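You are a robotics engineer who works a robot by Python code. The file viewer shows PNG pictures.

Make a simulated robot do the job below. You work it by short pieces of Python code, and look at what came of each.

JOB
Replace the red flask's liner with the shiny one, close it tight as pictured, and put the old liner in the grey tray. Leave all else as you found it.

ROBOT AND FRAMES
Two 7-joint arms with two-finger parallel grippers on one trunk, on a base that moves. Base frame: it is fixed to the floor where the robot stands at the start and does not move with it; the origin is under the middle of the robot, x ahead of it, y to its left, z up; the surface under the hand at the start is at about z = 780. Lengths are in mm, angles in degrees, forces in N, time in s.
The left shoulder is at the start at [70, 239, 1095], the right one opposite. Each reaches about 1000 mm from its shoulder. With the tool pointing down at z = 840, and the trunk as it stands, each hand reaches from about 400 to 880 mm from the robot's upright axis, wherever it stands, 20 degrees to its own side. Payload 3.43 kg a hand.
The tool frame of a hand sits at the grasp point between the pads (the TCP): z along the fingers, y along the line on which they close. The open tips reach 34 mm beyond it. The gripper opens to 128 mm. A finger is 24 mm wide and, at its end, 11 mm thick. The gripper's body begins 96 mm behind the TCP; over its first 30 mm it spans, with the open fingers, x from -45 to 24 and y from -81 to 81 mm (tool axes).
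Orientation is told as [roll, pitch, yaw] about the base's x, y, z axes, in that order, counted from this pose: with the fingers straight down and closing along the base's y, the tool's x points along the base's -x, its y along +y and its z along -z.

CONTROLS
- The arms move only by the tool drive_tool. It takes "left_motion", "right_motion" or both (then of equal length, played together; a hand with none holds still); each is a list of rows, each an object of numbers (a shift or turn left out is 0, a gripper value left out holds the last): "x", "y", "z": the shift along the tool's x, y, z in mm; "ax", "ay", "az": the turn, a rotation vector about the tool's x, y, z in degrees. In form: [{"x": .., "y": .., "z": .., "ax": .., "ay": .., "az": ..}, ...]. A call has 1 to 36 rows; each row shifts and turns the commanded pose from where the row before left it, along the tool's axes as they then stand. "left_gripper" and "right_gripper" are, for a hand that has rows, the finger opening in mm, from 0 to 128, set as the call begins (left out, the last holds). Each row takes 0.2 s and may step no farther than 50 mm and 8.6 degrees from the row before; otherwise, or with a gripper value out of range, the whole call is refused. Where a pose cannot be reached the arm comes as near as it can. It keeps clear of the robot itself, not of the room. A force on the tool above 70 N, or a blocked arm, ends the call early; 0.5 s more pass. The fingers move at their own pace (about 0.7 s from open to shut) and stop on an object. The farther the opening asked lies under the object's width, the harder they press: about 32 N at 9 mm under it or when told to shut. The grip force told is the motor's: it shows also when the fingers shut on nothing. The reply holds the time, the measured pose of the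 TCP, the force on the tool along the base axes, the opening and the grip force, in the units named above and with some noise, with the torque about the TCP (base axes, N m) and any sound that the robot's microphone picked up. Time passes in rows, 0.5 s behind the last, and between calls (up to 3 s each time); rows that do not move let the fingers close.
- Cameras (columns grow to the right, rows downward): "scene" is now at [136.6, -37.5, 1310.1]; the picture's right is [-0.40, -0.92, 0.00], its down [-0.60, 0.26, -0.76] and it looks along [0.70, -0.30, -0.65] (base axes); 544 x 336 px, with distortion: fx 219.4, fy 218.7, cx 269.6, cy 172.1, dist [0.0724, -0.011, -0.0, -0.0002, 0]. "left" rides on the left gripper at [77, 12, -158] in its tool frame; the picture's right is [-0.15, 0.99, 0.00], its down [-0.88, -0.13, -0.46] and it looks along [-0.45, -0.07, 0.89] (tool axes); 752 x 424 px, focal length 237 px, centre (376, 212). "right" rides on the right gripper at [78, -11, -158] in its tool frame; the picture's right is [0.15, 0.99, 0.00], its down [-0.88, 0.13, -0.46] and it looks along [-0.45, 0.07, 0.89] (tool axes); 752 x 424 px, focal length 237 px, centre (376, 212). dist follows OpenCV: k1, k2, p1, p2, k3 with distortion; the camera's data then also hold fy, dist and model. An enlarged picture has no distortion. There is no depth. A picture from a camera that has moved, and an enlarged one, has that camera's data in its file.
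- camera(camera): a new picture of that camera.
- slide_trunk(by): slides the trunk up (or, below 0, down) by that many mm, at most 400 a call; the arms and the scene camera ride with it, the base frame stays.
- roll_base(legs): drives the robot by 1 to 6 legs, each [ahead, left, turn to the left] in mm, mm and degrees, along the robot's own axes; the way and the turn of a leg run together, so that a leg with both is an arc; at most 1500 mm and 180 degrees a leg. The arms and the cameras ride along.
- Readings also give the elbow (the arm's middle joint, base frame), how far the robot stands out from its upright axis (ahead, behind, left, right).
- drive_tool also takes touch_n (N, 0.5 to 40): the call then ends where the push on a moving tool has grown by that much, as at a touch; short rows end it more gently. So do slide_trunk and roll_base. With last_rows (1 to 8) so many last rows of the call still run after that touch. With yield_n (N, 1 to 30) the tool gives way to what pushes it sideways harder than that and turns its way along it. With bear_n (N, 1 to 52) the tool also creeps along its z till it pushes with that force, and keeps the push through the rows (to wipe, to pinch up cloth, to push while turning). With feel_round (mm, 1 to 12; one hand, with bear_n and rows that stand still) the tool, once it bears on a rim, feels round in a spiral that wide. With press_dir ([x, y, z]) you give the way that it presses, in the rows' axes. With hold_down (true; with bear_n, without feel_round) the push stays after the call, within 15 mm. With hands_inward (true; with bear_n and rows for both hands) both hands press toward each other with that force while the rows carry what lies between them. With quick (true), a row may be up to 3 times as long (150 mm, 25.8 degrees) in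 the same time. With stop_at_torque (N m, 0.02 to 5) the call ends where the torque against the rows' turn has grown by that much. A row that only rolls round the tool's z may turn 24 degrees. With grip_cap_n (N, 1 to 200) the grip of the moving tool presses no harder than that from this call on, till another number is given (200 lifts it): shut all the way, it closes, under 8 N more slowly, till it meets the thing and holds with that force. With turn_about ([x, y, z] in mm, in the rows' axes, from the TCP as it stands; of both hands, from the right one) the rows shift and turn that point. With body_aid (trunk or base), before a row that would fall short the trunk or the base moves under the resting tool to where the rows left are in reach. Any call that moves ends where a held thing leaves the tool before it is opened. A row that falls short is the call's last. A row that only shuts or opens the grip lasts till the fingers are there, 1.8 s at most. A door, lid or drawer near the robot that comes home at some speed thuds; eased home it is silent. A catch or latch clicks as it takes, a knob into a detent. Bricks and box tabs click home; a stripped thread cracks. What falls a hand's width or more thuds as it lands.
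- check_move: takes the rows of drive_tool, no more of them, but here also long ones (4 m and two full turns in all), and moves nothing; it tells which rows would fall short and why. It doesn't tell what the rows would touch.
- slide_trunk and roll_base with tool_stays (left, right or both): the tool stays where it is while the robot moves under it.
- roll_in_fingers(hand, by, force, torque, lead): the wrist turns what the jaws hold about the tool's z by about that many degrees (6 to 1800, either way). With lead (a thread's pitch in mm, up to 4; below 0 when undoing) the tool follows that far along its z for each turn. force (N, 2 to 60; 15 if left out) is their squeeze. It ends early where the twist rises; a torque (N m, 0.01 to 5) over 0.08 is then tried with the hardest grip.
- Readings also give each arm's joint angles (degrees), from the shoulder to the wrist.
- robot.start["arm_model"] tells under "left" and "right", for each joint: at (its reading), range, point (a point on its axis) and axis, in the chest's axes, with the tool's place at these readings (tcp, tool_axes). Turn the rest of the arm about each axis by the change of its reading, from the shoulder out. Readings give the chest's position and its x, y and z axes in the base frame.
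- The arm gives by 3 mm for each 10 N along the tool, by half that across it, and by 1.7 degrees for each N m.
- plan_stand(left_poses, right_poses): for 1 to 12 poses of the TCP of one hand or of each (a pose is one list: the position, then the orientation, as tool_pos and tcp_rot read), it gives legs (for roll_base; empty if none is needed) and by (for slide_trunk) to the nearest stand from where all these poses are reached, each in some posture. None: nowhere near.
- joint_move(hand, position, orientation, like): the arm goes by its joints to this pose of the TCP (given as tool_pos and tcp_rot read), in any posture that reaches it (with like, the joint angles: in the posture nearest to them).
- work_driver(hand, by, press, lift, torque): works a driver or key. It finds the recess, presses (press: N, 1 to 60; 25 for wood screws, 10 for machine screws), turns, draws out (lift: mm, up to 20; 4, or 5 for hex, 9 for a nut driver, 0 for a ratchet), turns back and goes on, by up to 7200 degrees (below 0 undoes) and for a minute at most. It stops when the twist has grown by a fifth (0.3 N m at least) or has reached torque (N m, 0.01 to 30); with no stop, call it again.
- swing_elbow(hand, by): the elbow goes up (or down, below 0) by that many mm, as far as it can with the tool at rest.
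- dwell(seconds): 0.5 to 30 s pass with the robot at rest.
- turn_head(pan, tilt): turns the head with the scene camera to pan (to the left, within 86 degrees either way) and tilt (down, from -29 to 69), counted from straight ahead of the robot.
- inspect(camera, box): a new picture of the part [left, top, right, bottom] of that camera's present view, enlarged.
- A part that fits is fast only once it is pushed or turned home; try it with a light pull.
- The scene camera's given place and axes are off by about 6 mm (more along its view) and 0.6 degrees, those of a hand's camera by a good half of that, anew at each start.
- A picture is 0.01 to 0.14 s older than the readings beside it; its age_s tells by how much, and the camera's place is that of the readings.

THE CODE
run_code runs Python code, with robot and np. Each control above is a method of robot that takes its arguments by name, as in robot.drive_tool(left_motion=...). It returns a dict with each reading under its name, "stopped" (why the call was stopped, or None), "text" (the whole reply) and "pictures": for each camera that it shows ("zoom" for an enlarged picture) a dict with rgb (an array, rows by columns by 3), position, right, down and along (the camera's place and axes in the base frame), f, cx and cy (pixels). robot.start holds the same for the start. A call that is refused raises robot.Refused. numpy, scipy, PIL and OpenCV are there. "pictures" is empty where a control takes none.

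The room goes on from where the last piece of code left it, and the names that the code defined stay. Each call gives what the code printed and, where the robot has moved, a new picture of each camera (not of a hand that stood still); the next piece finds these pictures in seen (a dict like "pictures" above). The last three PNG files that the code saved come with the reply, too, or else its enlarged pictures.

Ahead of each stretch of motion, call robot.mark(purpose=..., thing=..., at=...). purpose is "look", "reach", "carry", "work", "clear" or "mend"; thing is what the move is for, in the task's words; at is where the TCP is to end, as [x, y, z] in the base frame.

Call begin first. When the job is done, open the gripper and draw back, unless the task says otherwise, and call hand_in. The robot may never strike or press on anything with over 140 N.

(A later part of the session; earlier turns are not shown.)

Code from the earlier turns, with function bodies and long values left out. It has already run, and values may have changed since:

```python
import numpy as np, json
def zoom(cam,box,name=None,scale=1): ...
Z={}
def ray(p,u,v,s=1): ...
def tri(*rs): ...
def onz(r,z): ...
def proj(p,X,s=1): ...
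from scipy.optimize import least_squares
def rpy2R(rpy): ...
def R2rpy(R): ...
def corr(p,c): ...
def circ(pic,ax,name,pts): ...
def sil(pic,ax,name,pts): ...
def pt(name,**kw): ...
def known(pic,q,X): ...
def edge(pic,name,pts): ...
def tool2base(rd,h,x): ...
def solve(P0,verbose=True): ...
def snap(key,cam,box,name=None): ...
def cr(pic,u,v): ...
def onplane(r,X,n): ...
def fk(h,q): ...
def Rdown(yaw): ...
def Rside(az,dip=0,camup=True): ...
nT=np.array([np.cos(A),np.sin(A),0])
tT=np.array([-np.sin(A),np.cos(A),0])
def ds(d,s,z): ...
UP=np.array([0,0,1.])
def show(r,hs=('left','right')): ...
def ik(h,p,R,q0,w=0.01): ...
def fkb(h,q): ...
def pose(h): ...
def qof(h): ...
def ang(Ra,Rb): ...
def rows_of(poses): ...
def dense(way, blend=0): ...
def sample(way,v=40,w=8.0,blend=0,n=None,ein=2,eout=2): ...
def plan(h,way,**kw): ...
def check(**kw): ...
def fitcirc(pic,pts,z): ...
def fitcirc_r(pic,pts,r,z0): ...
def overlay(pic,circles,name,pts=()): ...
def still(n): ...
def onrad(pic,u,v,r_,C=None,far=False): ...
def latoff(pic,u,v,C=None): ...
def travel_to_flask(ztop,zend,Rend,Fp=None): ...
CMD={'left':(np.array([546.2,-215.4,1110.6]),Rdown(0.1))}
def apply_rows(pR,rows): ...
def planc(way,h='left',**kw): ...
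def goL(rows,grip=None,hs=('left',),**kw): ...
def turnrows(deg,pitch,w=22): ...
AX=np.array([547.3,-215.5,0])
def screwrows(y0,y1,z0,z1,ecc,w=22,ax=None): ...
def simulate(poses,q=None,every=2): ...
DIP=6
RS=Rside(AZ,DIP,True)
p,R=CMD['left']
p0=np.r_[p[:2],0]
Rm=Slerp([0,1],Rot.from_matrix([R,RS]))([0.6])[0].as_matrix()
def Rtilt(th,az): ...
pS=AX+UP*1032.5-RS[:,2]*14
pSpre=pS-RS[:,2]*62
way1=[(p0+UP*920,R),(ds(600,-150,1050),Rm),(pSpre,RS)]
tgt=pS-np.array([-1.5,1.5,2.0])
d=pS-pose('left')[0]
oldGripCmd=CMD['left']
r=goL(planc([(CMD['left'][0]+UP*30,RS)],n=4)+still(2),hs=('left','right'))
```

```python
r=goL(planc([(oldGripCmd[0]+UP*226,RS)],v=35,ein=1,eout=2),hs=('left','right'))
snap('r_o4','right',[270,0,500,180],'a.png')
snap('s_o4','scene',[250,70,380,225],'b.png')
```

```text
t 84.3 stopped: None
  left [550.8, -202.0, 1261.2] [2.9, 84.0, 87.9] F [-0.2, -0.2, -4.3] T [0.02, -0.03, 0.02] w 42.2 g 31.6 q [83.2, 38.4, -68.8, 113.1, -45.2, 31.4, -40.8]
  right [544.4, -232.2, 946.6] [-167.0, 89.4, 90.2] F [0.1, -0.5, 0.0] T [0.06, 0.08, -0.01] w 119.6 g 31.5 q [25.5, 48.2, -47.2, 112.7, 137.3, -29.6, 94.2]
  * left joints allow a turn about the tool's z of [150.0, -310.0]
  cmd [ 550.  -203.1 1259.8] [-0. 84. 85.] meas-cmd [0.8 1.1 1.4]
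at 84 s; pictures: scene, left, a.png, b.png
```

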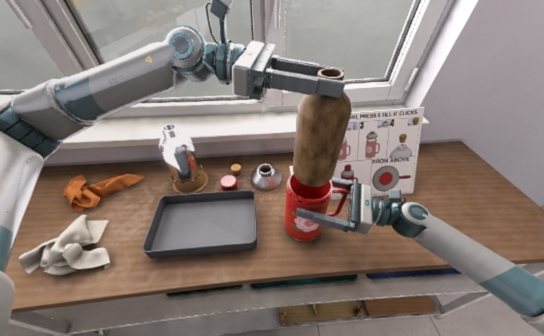

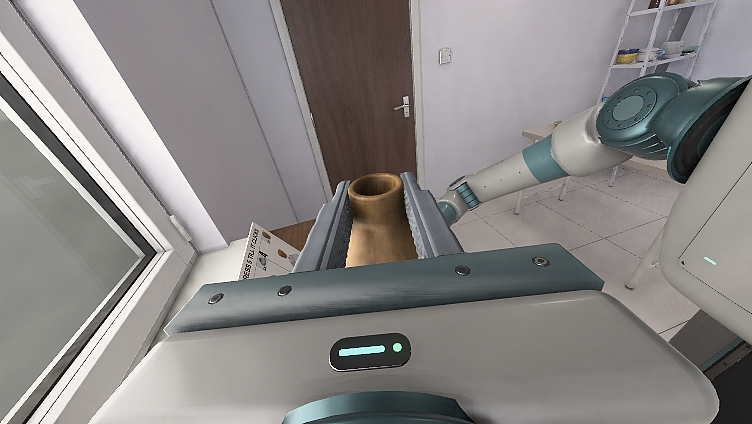

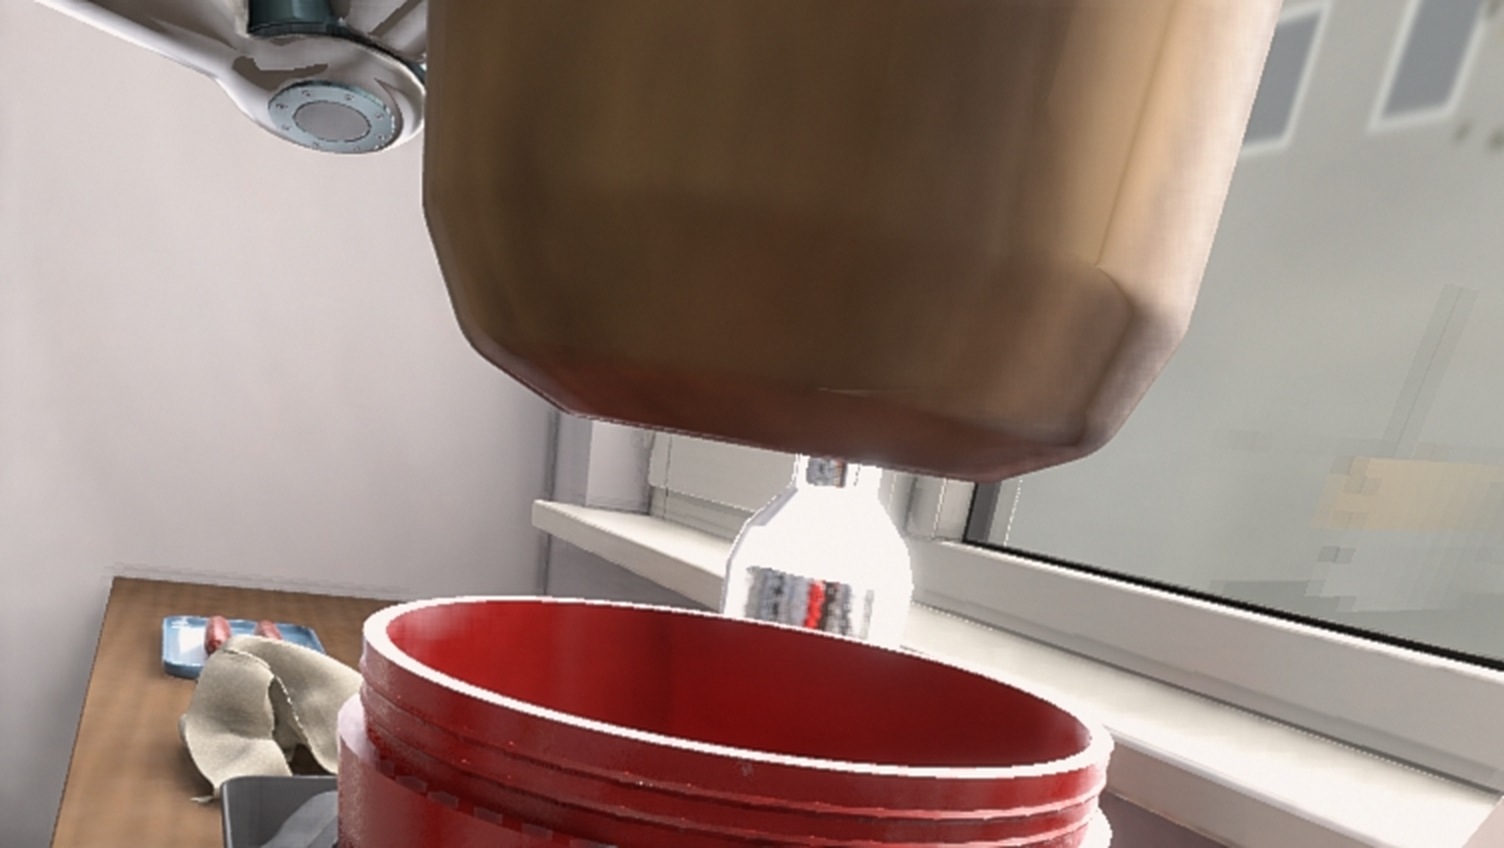

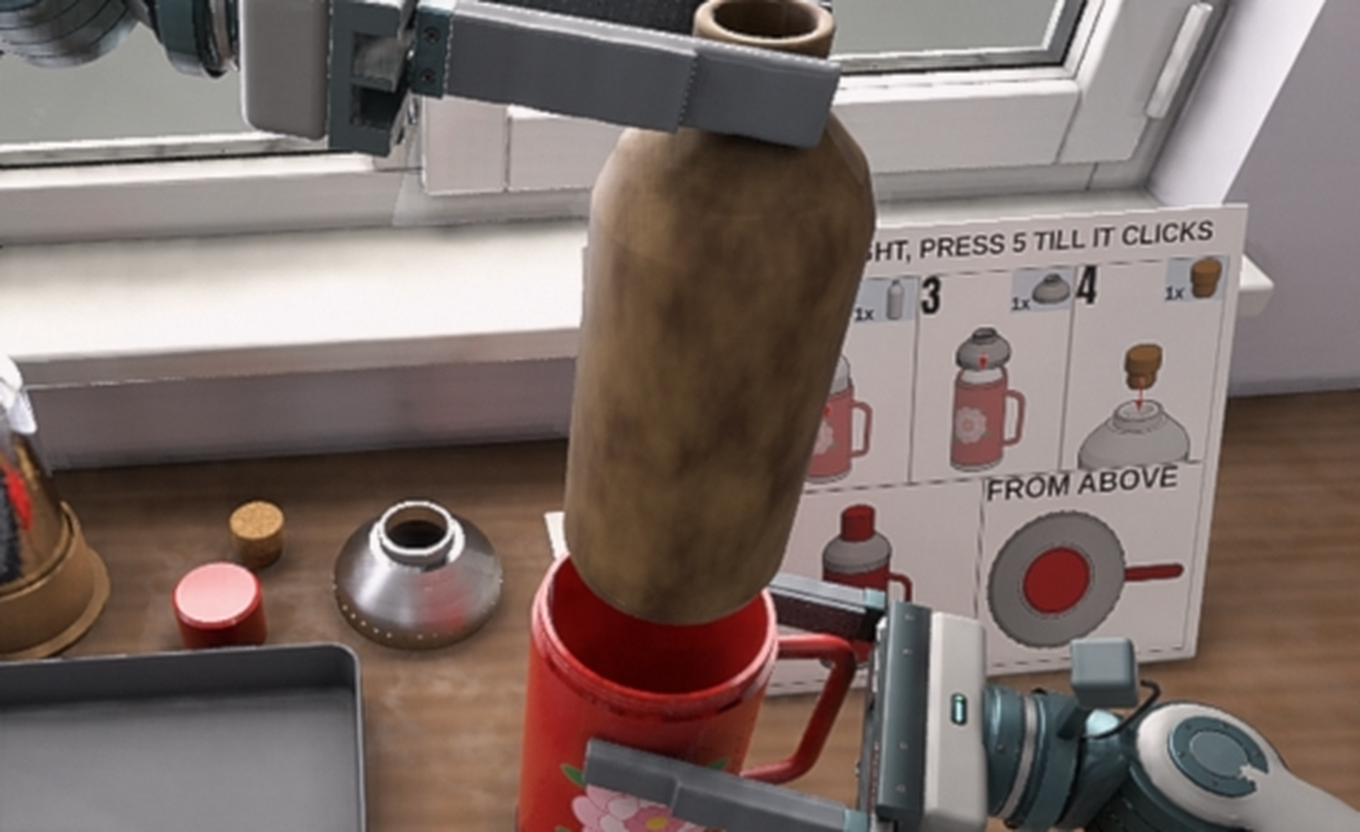

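```python
vd=np.r_[(AX-Z['r_o4']['position'])[:2],0];vd/=np.linalg.norm(vd)
for q in [(424,205),(468,340),(570,413),(990,482),(1105,447),(1187,330)]:
    X=onplane(cr('r_o4',*q),AX,vd);print(q,latoff('r_o4',*q,AX),X[2])
print('rim inner',latoff('r_o4',386,630,AX),latoff('r_o4',1092,740,AX),'outer',latoff('r_o4',363,630,AX),latoff('r_o4',1113,745,AX))
print(fitcirc('r_o4',[(386,630),(520,601),(800,631),(1092,740),(950,767),(600,722)],992.5))
snap('s_o5','scene',[130,170,290,270],'a.png')
```

```text
(424, 205) -49.8 1045.1
(468, 340) -43.9 1030.4
(570, 413) -29.8 1023.5
(990, 482) 30.0 1023.5
(1105, 447) 43.7 1030.2
(1187, 330) 49.6 1045.4
rim inner -53.5 52.8 outer -56.6 55.8
(array([ 546.9, -215.4,   52.3]), np.float64(0.98))
at 84 s; pictures: a.png
```

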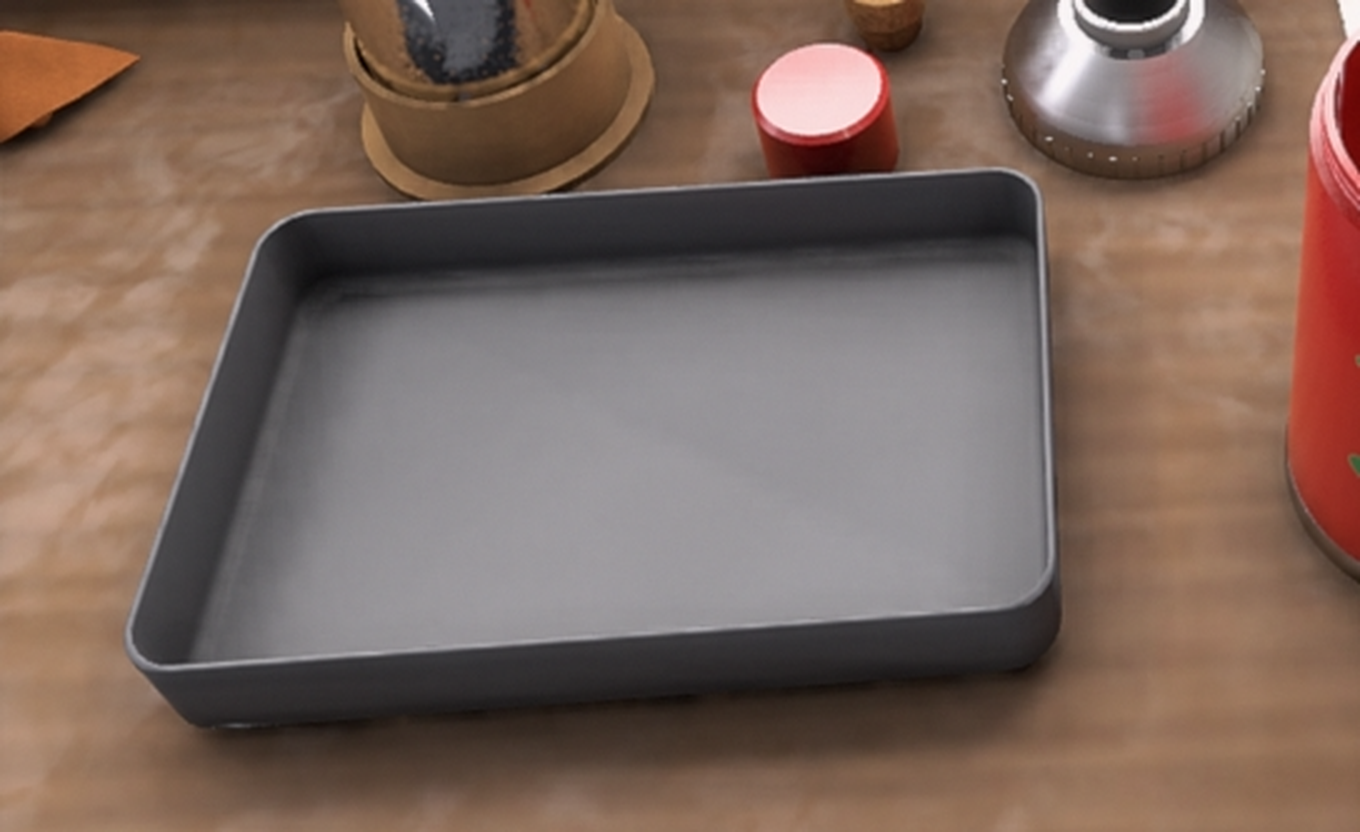

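```python
pm,Rm_=pose('left')
Bnow=np.array([547.2,-215.5,1023.5]);Bt=RS.T@(Bnow-pm);print(Bt)
FLOOR=784.0
def lpose(d,s,z,th,az=-80.85):
    R=Rside(az,DIP+th,True);return ds(d,s,z)-R@Bt,R
def bz(th):
    a=np.radians(th);return FLOOR+max(r_*np.sin(a)-h*np.cos(a) for r_,h in[(30,0),(43.8,6.8),(49.7,21.8)])
way=[lpose(520,-150,1022,8,-89),lpose(534,40,915,30,-82),lpose(534,124,bz(40)+6,40)]
for w_ in way: print(w_[0].round(0))
ps=sample([CMD['left']]+way,v=30,w=5,blend=25,ein=2,eout=3)
for p_,R_ in ps:
    B=p_+R_@Bt;print(round(B@nT),round(B@tT),round(B[2]),round(np.degrees(np.arcsin(-R_[2,2]))-DIP),end=' | ')
rows=rows_of(ps);check(left_motion=rows)
r=goL(rows+still(2))
snap('s_o6','scene',[130,110,330,270],'a.png')
```

```text
[-234.95929315    2.40969839   38.53341301]
[ 540.  -84. 1259.]
[ 538.   20. 1128.]
[ 532.   68. 1004.]
505 -302 1022 0 | 506 -289 1022 1 | 509 -265 1022 2 | 512 -229 1021 4 | 516 -192 1022 6 | 520 -155 1018 8 | 523 -118 1002 12 | 526 -85 982 15 | 529 -53 964 19 | 531 -20 946 23 | 533 12 929 27 | 534 40 911 30 | 534 61 889 32 | 534 79 867 35 | 534 97 845 37 | 534 111 829 38 | 534 120 818 39 | 534 124 813 40 | every row is in reach
t 89.0 stopped: None
  left [532.0, 68.7, 1003.8] [0.0, 44.3, 99.2] F [-0.6, -0.3, -3.2] T [-0.24, -0.07, 0.01] w 42.2 g 32.1 q [79.0, 69.4, -84.5, 121.9, -70.4, 50.2, -38.0]
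  * left_mean force [0.21, -0.06, -3.15]
  * right_mean force [-0.14, -0.58, 0.0]
  * left joints allow a turn about the tool's z of [130.0, -230.0]
  cmd [ 532.2   68.1 1003.9] [-0.  44.  99.1] meas-cmd [-0.2  0.6 -0.1]
at 89 s; pictures: scene, left, a.png
```

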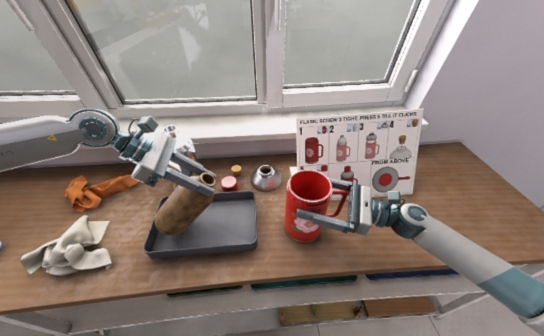

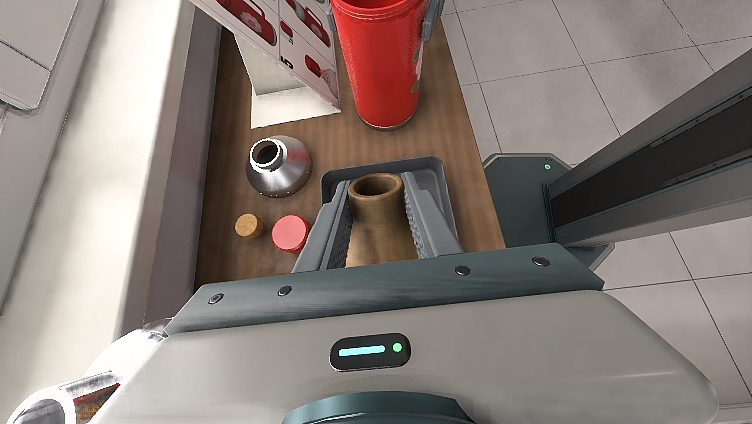

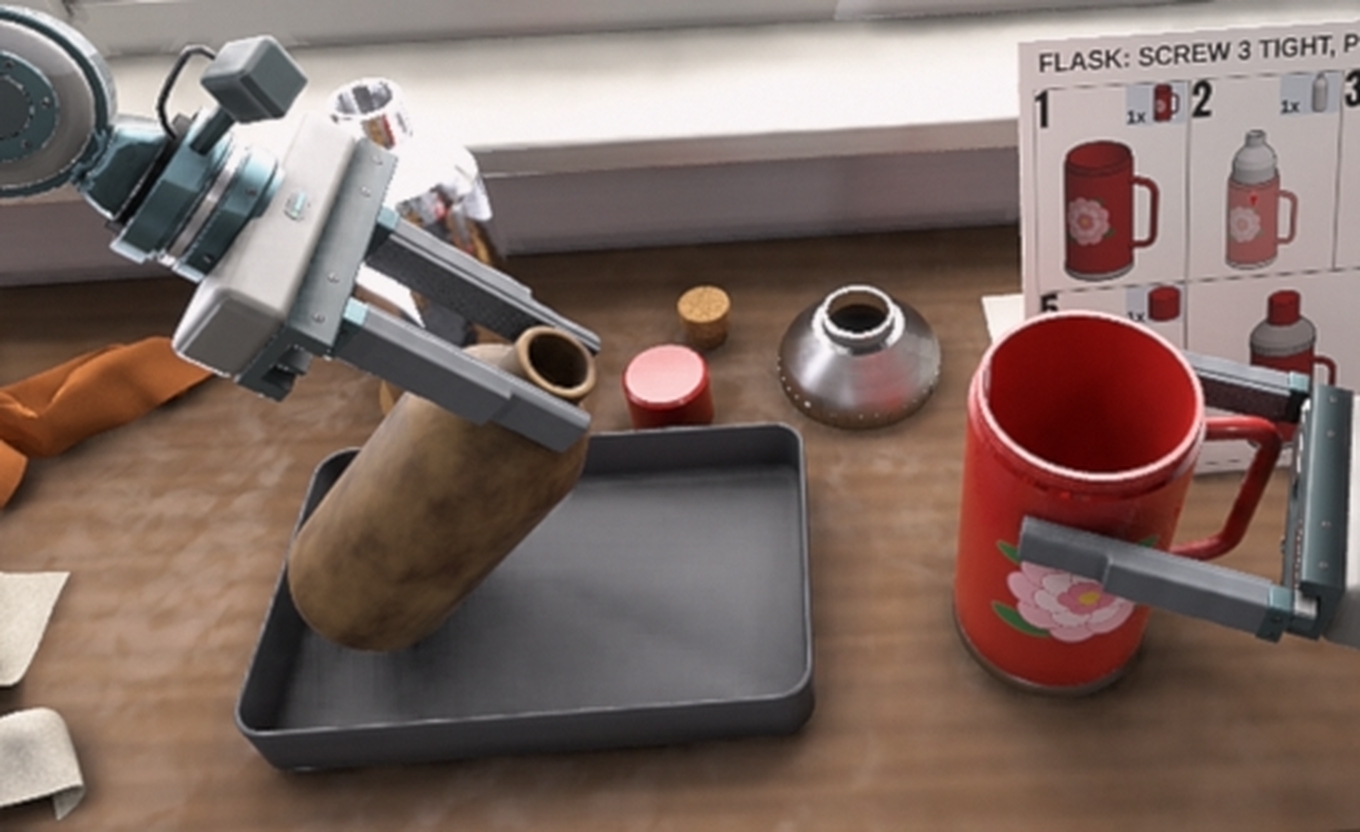

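```python
way=[lpose(534,s_,bz(th)+dz,th) for th,s_,dz in[(50,132,5),(60,137,4),(70,139,4),(80,139,4),(89.5,138,5)]]
ps=sample([CMD['left']]+way,v=24,w=5,blend=6,ein=1,eout=2);rows=rows_of(ps);print(len(rows));check(left_motion=rows)
r=goL(rows+still(2))
snap('s_o7','scene',[130,110,330,270],'a.png')
```

```text
12
every row is in reach
t 92.5 stopped: None
  left [544.0, -11.6, 854.4] [0.1, -5.2, 99.3] F [-0.4, -0.5, -2.9] T [-0.43, -0.08, -0.01] w 42.2 g 32.3 q [84.5, 32.0, -102.9, 113.0, -100.8, 82.6, 2.2]
  * left_mean force [-0.01, 0.19, -3.44]
  * right_mean force [0.18, 0.32, -0.03]
  * left joints allow a turn about the tool's z of [170.0, -170.0]
  cmd [545.1 -12.2 854.3] [ 0.  -5.5 99.1] meas-cmd [-1.1  0.6  0.1]
at 93 s; pictures: scene, left, a.png
```

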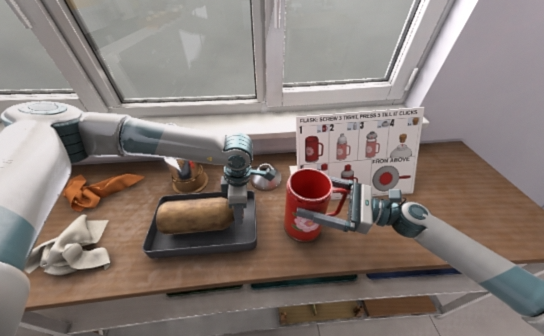

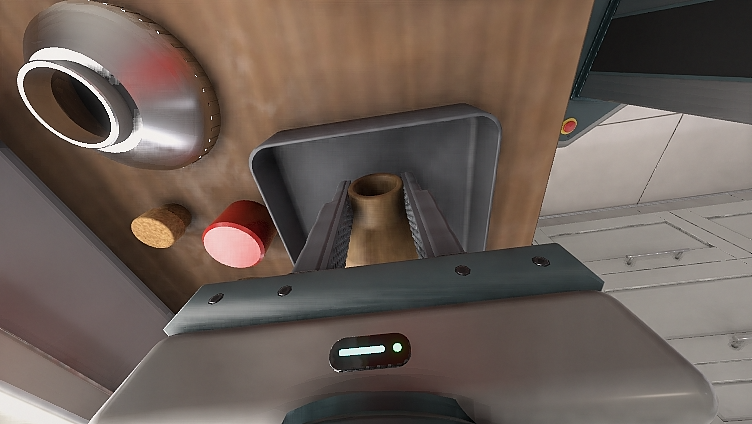

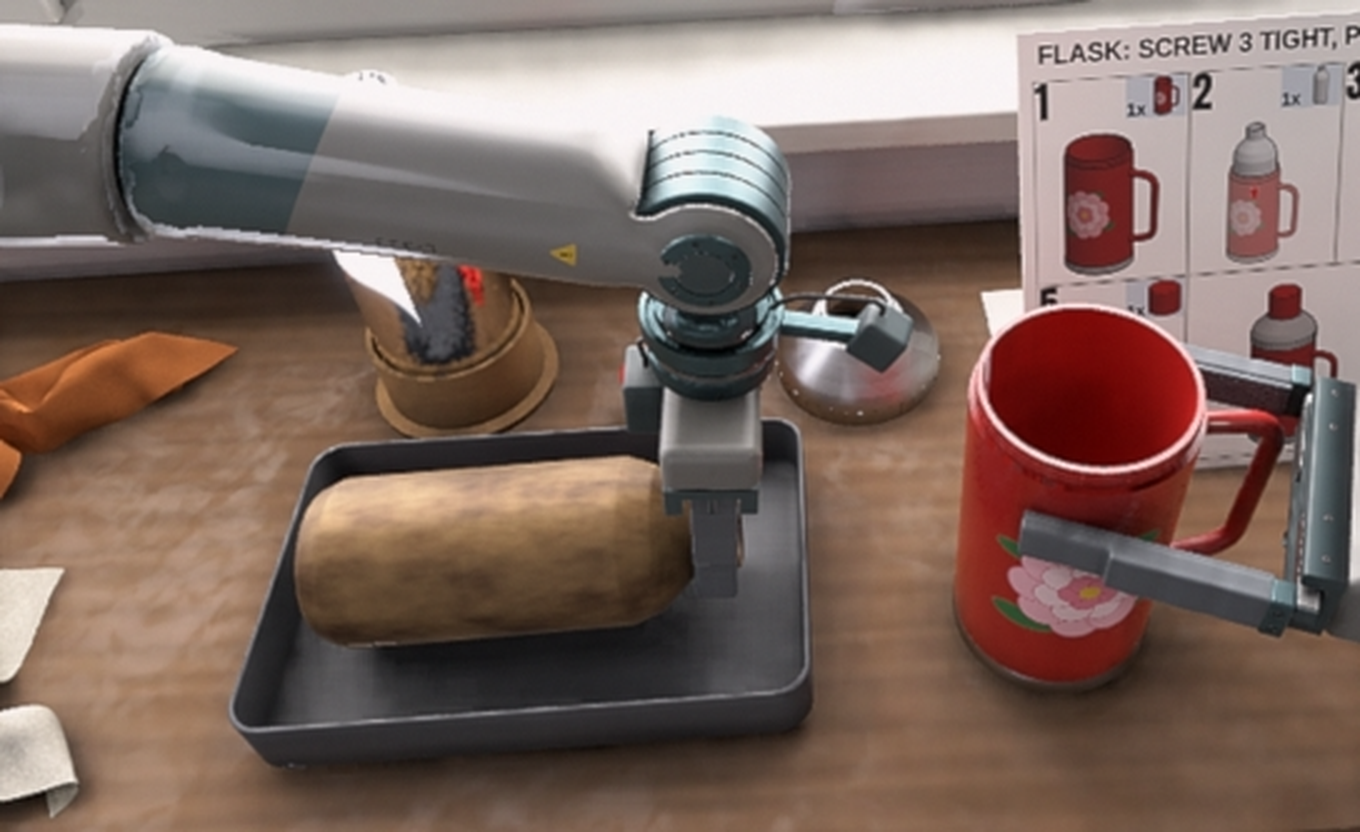

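```python
p,R=CMD['left']
rows=rows_of([(p-UP*1.5*i,R) for i in range(10)])
r=goL(rows,touch_n=4)
```

```text
t 94.6 stopped: stopped in row 8 (left hand): the force on the tool changed by as much as was asked; the commanded pose now lies on the row's line, as far along as the tool got
  left [543.6, -11.8, 848.2] [0.1, -6.0, 99.3] F [0.7, 0.1, -2.4] T [-0.23, -0.05, -0.02] w 42.2 g 31.8 q [84.0, 31.3, -103.3, 112.2, -101.1, 82.9, 2.2]
  * left joints allow a turn about the tool's z of [170.0, -170.0]
  * stopped in row 8 (left hand) the force on the tool changed by as much as was asked; the commanded pose now lies on the row's line, as far along as the tool got
  cmd [545.1 -12.2 848.2] [ 0.  -5.5 99.1] meas-cmd [-1.5  0.4  0. ]
at 95 s; pictures: scene, left
```

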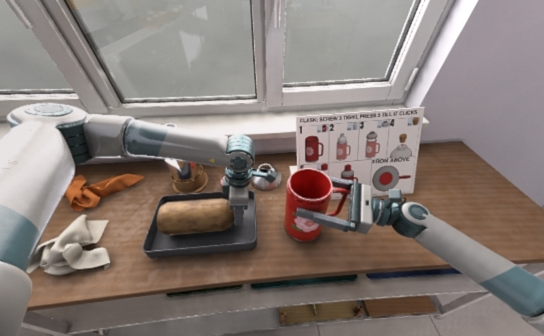

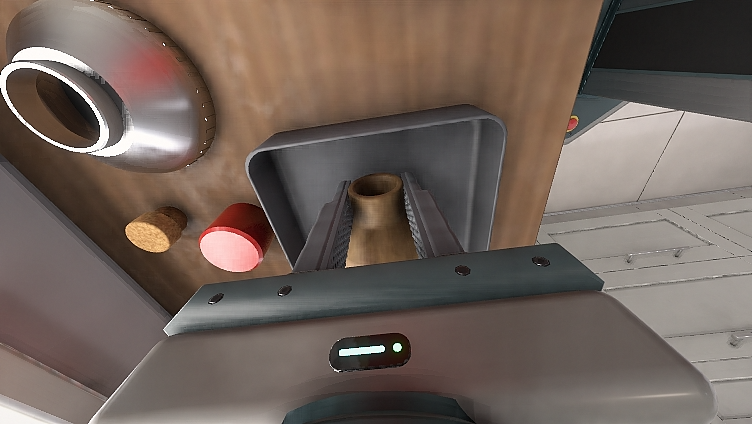

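```python
p,R=CMD['left']
r=goL(rows_of([(p-UP*0.8*i,R) for i in range(3)]))
robot.mark(purpose='clear',thing='old liner',at=(p+UP*100).round(1).tolist())
r=goL(still(1),68)
N=np.array([707.7,212.6,0]);RN=Rdown(105)
p,R=CMD['left']
way=[(p+UP*105+tT*0,R),(np.array([640,120,1115.]),Rdown(102)),(N+UP*1120,RN),(N+UP*1084,RN)]
rows=planc(way,v=42,blend=28,eout=3);check(left_motion=rows)
robot.mark(purpose='reach',thing='shiny liner',at=(N+UP*1047).round(1).tolist())
r=goL(rows)
snap('l_n3','left',[310,110,450,240],'a.png')
```

```text
t 95.2 stopped: None
  left [544.2, -12.2, 847.6] [0.1, -6.3, 99.3] F [-0.3, -1.2, -0.6] T [0.09, 0.04, 0.01] w 42.2 g 31.7 q [83.9, 31.2, -103.4, 112.0, -101.1, 83.0, 2.1]
  * left joints allow a turn about the tool's z of [170.0, -170.0]
  cmd [545.1 -12.2 846.6] [ 0.  -5.5 99.1] meas-cmd [-0.9  0.   1. ]
t 95.7 stopped: None
  left [543.9, -10.9, 846.8] [0.4, -5.4, 99.2] F [0.1, -0.6, 0.3] T [-0.03, -0.01, -0.04] w 68.3 g 0.4 q [83.7, 31.7, -103.2, 112.2, -101.2, 82.3, 1.7]
  * left_mean force [0.19, -0.33, -0.35]
  * right_mean force [0.56, -0.16, 0.24]
  * left joints allow a turn about the tool's z of [170.0, -170.0]
  cmd [545.1 -12.2 846.6] [ 0.  -5.5 99.1] meas-cmd [-1.2  1.3  0.2]
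every row is in reach
t 99.8 stopped: None
  left [706.8, 215.3, 1084.5] [0.2, -0.1, 104.9] F [0.8, 0.6, -0.1] T [0.01, 0.01, -0.02] w 68.3 g 0.1 q [100.9, 46.0, -91.4, 79.6, -83.7, 97.8, -41.1]
  * left joints allow a turn about the tool's z of [130.0, -210.0]
  cmd [ 707.7  212.6 1084. ] [ -0.  -0. 105.] meas-cmd [-0.9  2.7  0.5]
at 100 s; pictures: scene, left, a.png
```

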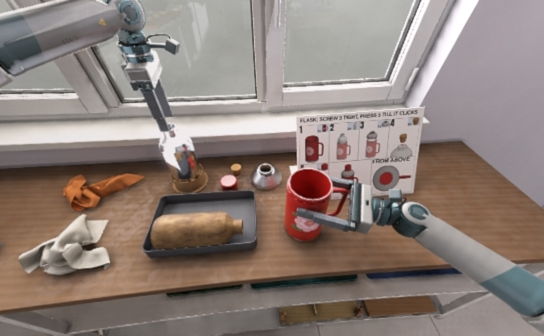

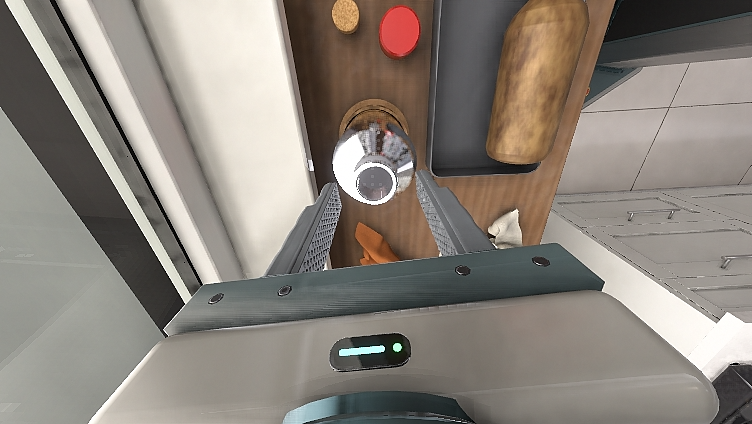

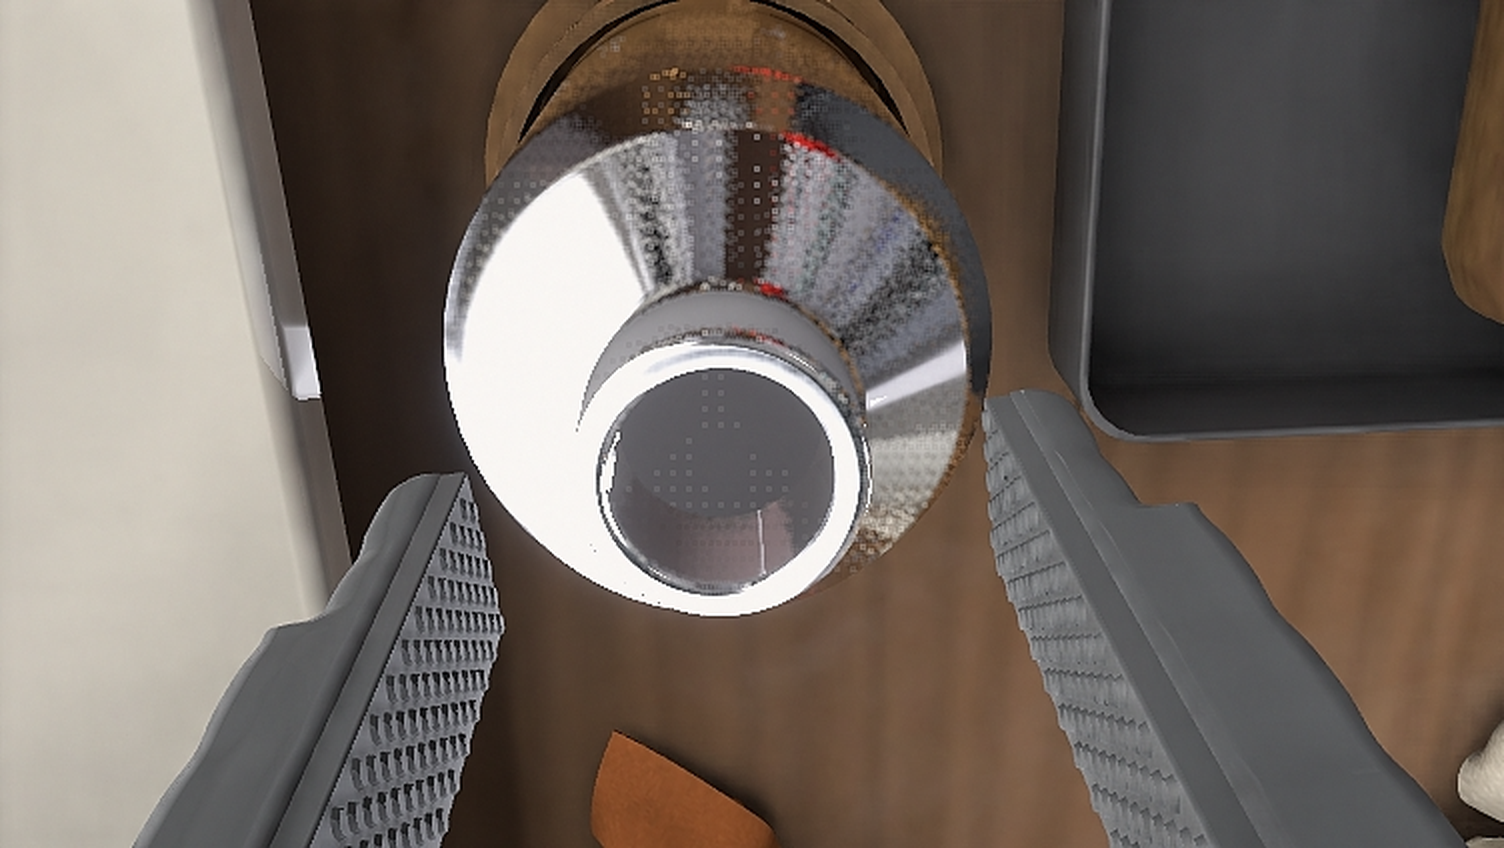

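```python
LB=np.array([-0.7,-1.5,0])
c,e=fitcirc('l_n3',[(598,480),(720,368),(834,475),(715,594),(633,402),(800,398),(632,560),(800,560)],1035.5);print(c,e)
c2,e=fitcirc('l_n3',[(444,340),(992,310),(500,173),(930,160),(475,460)],972.5);print(c2,e)
Nn=np.r_[c[:2],0]-RN@LB;print(Nn)
```

```text
[708.  216.6  17.3] 0.2
[707.3 215.2  49.8] 0.13
[706.73228459 215.53562335   0.        ]
at 100 s; pictures: none, as the robot has not moved
```

```python
p,R=CMD['left']
r=goL(planc([(np.array([707.5,213.0,1047.0]),RN)],n=4))
r=goL(still(2),20)
newGrip=pose('left');newGripCmd=CMD['left']
snap('l_n4','left',[310,120,450,250],'a.png')
```

```text
t 100.9 stopped: None
  left [706.6, 212.9, 1046.0] [0.2, -0.1, 104.9] F [-0.2, -1.1, 0.5] T [0.02, 0.0, 0.04] w 68.3 g 0.1 q [98.0, 46.6, -92.7, 81.1, -85.0, 94.0, -40.6]
  * left joints allow a turn about the tool's z of [130.0, -210.0]
  cmd [ 707.5  213.  1047. ] [ -0.  -0. 105.] meas-cmd [-0.9 -0.1 -1. ]
t 101.9 stopped: None
  left [706.2, 213.4, 1046.1] [0.2, -0.1, 104.9] F [0.3, -0.5, -0.4] T [0.08, -0.09, -0.01] w 43.6 g 32.0 q [98.0, 46.8, -92.7, 81.3, -85.1, 93.9, -40.5]
  * left_mean force [0.45, 0.1, 0.14]
  * right_mean force [-0.44, -0.15, -0.18]
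  * left joints allow a turn about the tool's z of [130.0, -210.0]
  cmd [ 707.5  213.  1047. ] [ -0.  -0. 105.] meas-cmd [-1.3  0.4 -0.9]
at 102 s; pictures: scene, left, a.png
```

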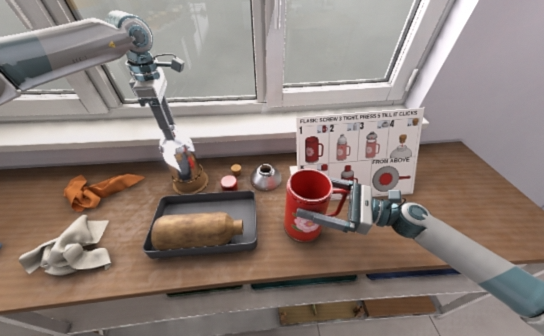

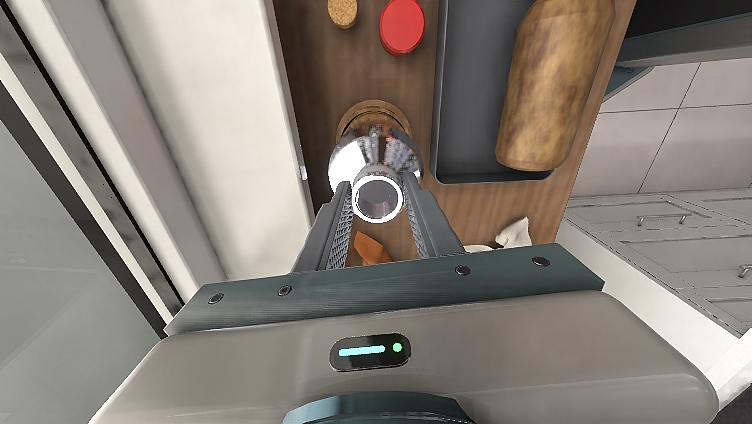

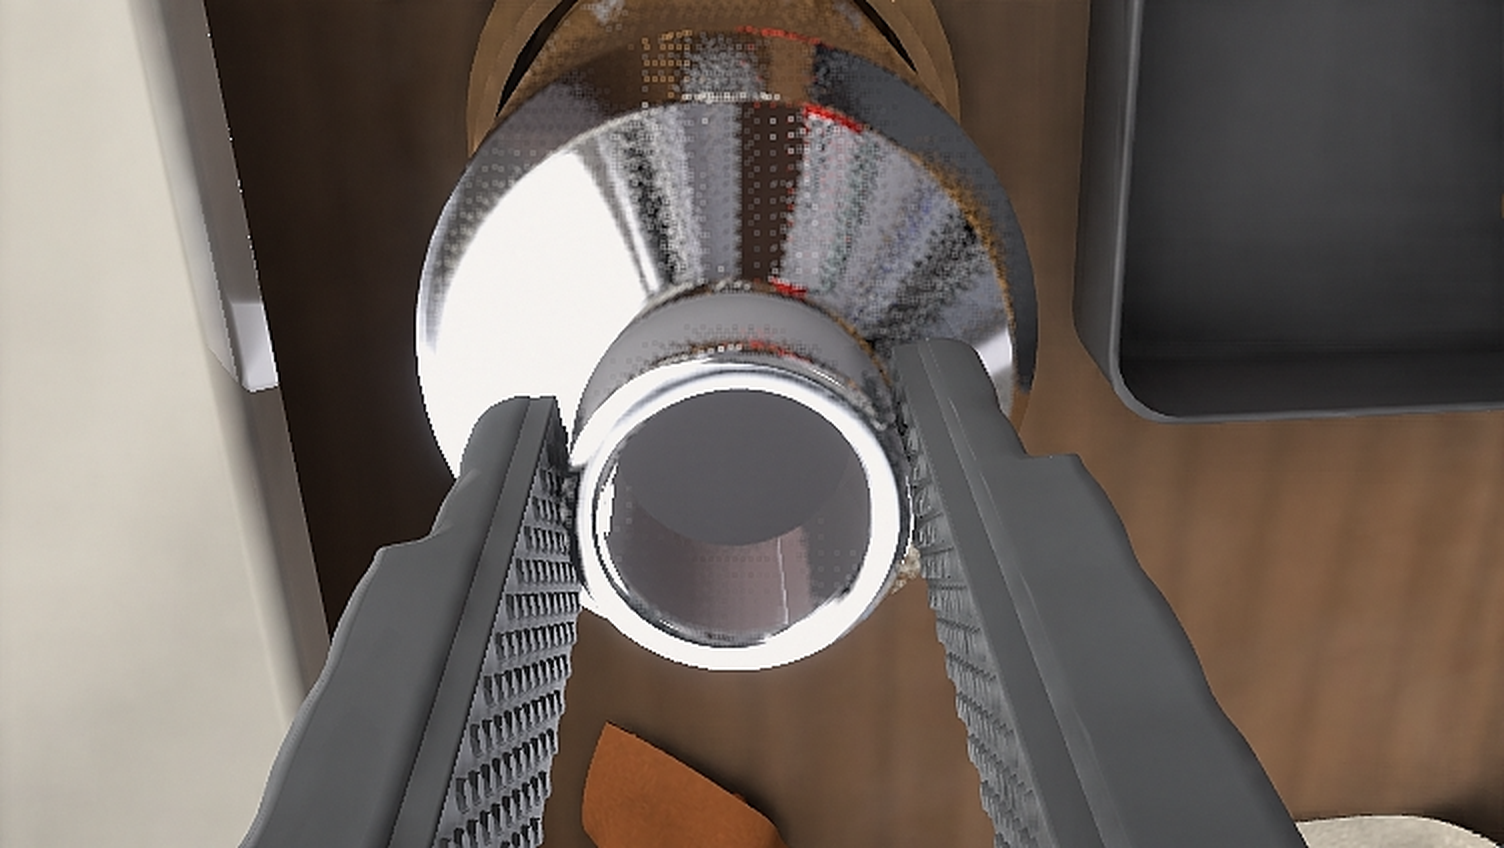

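```python
c,e=fitcirc('l_n4',[(594,520),(735,390),(873,515),(730,647),(635,428),(835,425),(635,610),(830,610)],1035.5);print(c,e)
newOff=newGrip[1].T@(np.r_[c[:2],0]-RN@LB-np.r_[newGrip[0][:2],0]);print('liner offset in tool',newOff)
RI=Rdown(145);p,R=CMD['left']
aim=AX-RI@np.array([newOff[0],0,0])
way=[(p+UP*105,R),(np.array([622,0,1288.]),Rdown(125)),(aim+UP*1290,RI),(aim+UP*1266,RI)]
ps=sample([CMD['left']]+way,v=38,blend=22,ein=3,eout=3);rows=rows_of(ps)
for p_,R_ in ps: print((p_-UP*258).round(0),end=' ')
check(left_motion=rows)
robot.mark(purpose='carry',thing='shiny liner',at=(aim+UP*1054).round(1).tolist())
r=goL(rows+still(2))
snap('r_n5','right',[270,0,500,180],'a.png')
snap('s_n5','scene',[250,70,380,225],'b.png')
```

```text
[707.8 215.5  17.4] 0.28
liner offset in tool [-9.15358977e-01 -5.87406605e-01 -4.52830035e-04]
[708. 213. 789.] [708. 213. 798.] [708. 213. 816.] [708. 213. 843.] [707. 212. 879.] [700. 193. 907.] [688. 164. 925.] [676. 136. 943.] [665. 107. 962.] [653.  78. 980.] [642.  49. 998.] [ 630.   21. 1017.] [ 618.  -10. 1029.] [ 607.  -44. 1030.] [ 595.  -79. 1031.] [ 583. -113. 1031.] [ 572. -147. 1031.] [ 560. -181. 1032.] [ 551. -206. 1030.] [ 548. -216. 1017.] [ 548. -216. 1008.] every row is in reach
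t 107.1 stopped: None
  left [549.5, -214.2, 1264.8] [0.0, -0.3, 144.9] F [-0.4, -1.0, -2.9] T [0.0, 0.01, 0.01] w 43.5 g 31.9 q [126.1, 6.9, -95.5, 84.3, -54.2, 93.0, 41.6]
  * left_mean force [0.14, 0.01, -3.35]
  * right_mean force [-0.05, 0.08, 0.27]
  * left joints allow a turn about the tool's z of [220.0, -170.0]
  cmd [ 548. -216. 1266.] [ -0.   0. 145.] meas-cmd [ 1.5  1.8 -1.2]
at 107 s; pictures: scene, left, a.png, b.png
```

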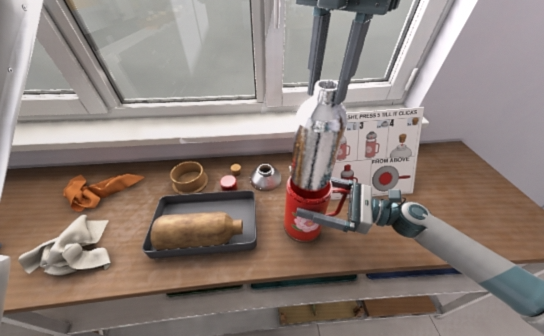

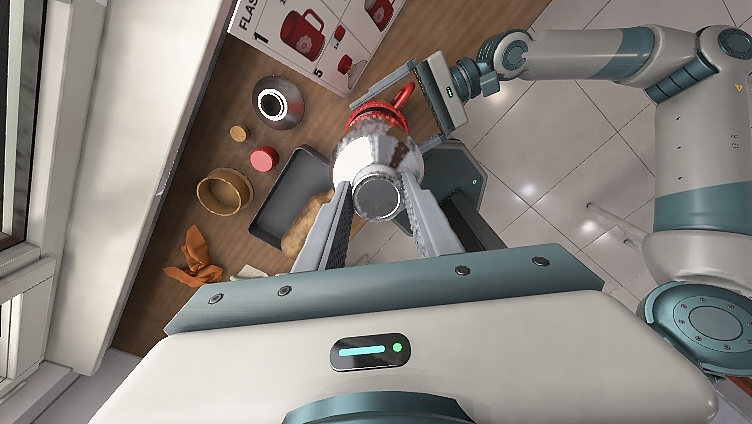

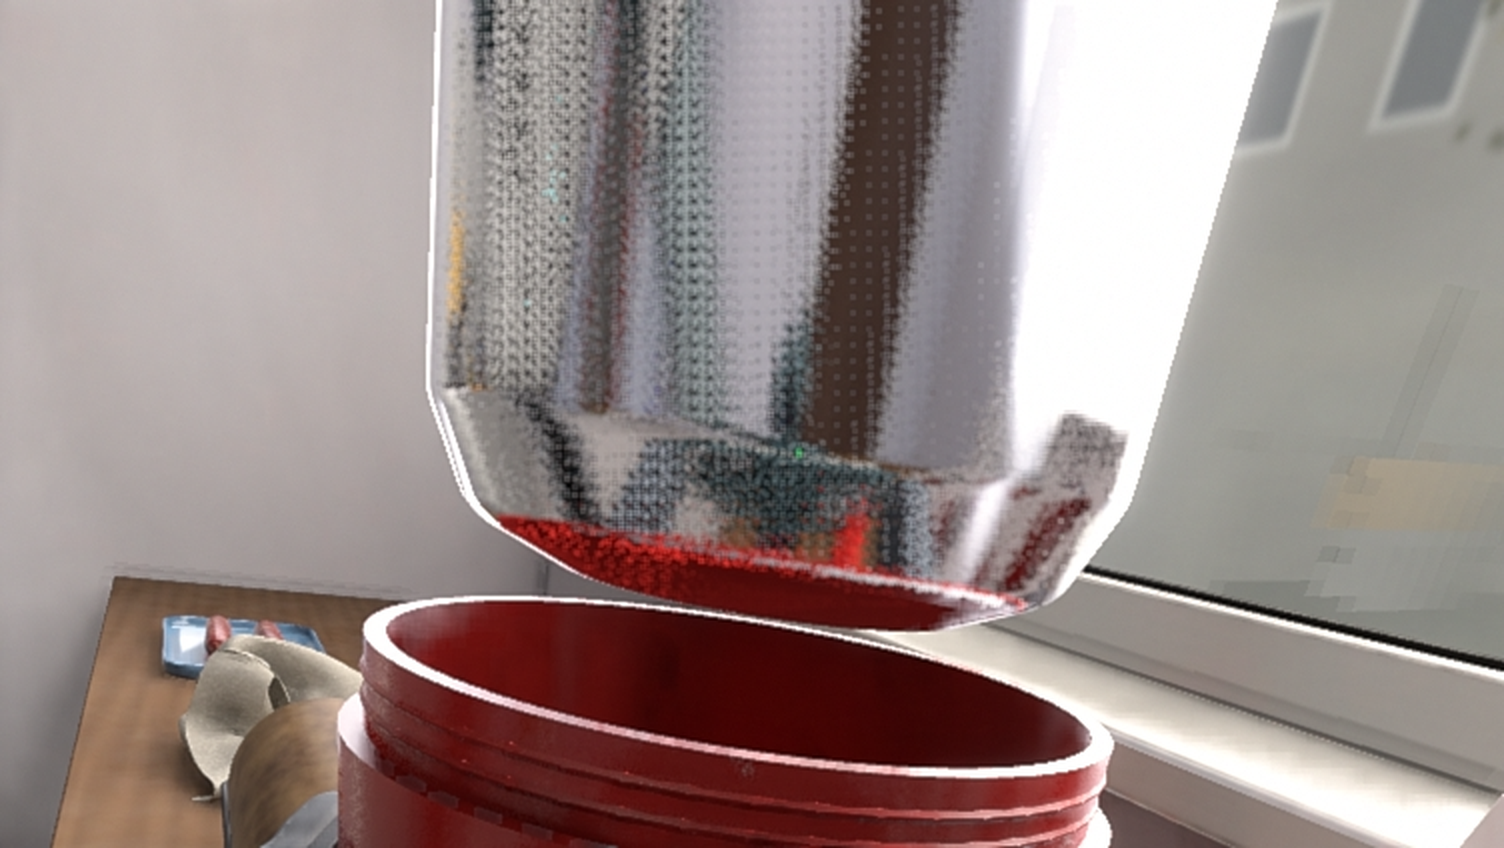

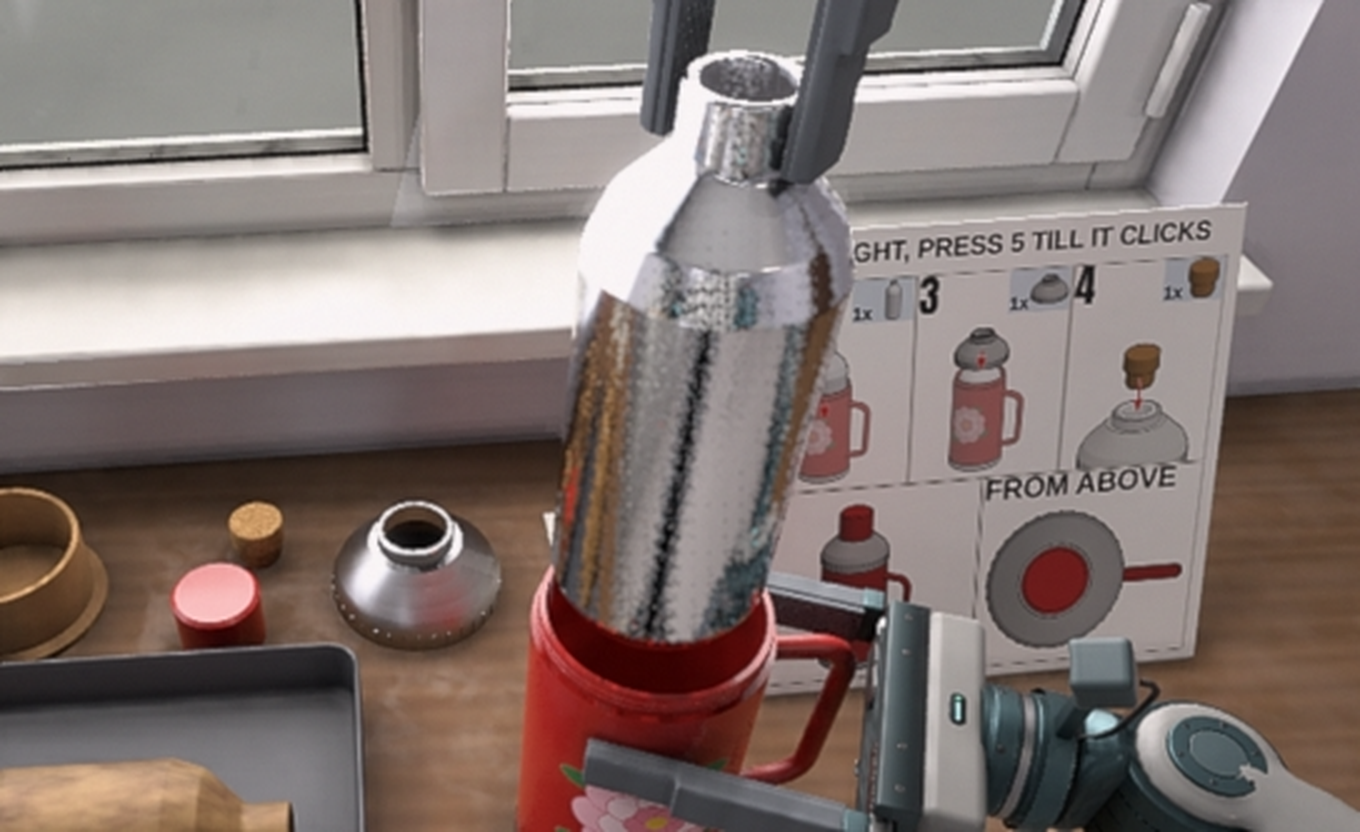

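```python
def fitcyl(pic,pts,r_,c0):
    rs=[cr(pic,*q) for q in pts]
    def f(c):
        out=[]
        for o,d in rs:
            m=np.array([d[1],-d[0]]);m/=np.linalg.norm(m);out.append(abs((o[:2]-c)@m)-r_)
        return out
    return least_squares(f,c0[:2]).x.round(1)
print('new',fitcyl('r_n5',[(426,380),(435,10),(1137,490),(1274,10)],49.7,AX),'old',fitcyl('r_o4',[(423,190),(427,10),(1190,320),(1279,10)],49.7,AX))
print('rim',fitcyl('r_n5',[(363,630),(1113,745)],56.2,AX))
print('scene: liner',fitcyl('s_n5',[(555,540),(572,400),(772,560),(815,400)],49.7,AX),latoff('s_n5',555,540,AX),latoff('s_n5',772,560,AX),'rim',latoff('s_n5',531,615,AX),latoff('s_n5',777,630,AX))
print('bottom z',onplane(cr('r_n5',590,577),AX,vd),onplane(cr('r_n5',960,628),AX,vd))
```

```text
new [ 548.4 -213.1] old [ 547.  -215.7]
rim [ 547.3 -215.1]
scene: liner [ 558.8 -216.4] -50.3 47.5 rim -59.0 58.0
bottom z [ 523.4 -208.4 1001.8] [ 577.3 -224.4 1002.9]
at 107 s; pictures: none, as the robot has not moved
```

```python
p,R=CMD['left'];a2=np.r_[p[:2]+[-0.8,-1.2],0]
rows=planc([(a2+UP*1250,RI),(a2+UP*1066,RI)],v=25,blend=4,ein=3,eout=3)
r=goL(rows+still(2),hs=('left','right'))
```

```text
t 110.0 stopped: None
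  left [547.6, -218.3, 1063.7] [0.0, -0.3, 144.9] F [0.5, -0.2, -3.3] T [-0.01, -0.01, 0.02] w 43.5 g 32.2 q [113.7, 6.9, -105.8, 99.0, -67.9, 74.9, 50.8]
  right [543.0, -233.3, 946.5] [-166.3, 89.4, 91.1] F [-0.1, 0.2, 0.4] T [-0.09, -0.15, 0.05] w 119.6 g 32.5 q [25.5, 48.2, -47.3, 112.7, 137.2, -29.6, 94.2]
  * left_mean force [0.37, 0.03, -3.77]
  * right_mean force [-0.33, -0.31, -0.13]
  * left joints allow a turn about the tool's z of [220.0, -160.0]
  cmd [ 547.2 -217.2 1066. ] [ -0.   0. 145.] meas-cmd [ 0.4 -1.1 -2.3]
at 110 s; pictures: scene, left
```

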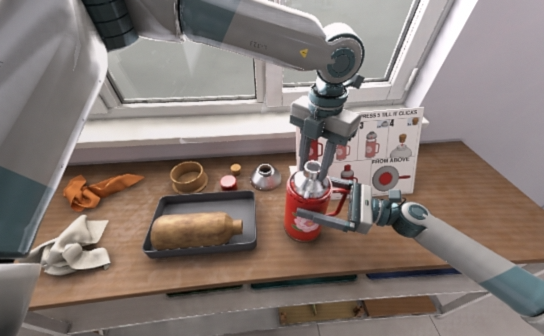

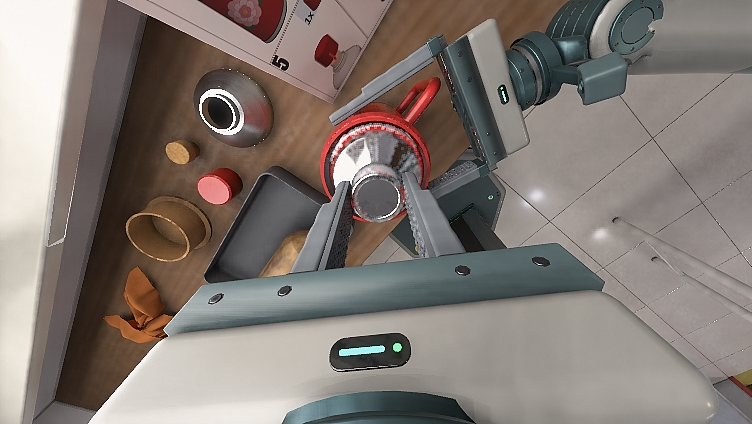

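```python
snap('r_n6','right',[280,0,490,170],'a.png')
snap('l_n6','left',[300,100,460,250],'b.png')
```

```text
at 110 s; pictures: a.png, b.png
```

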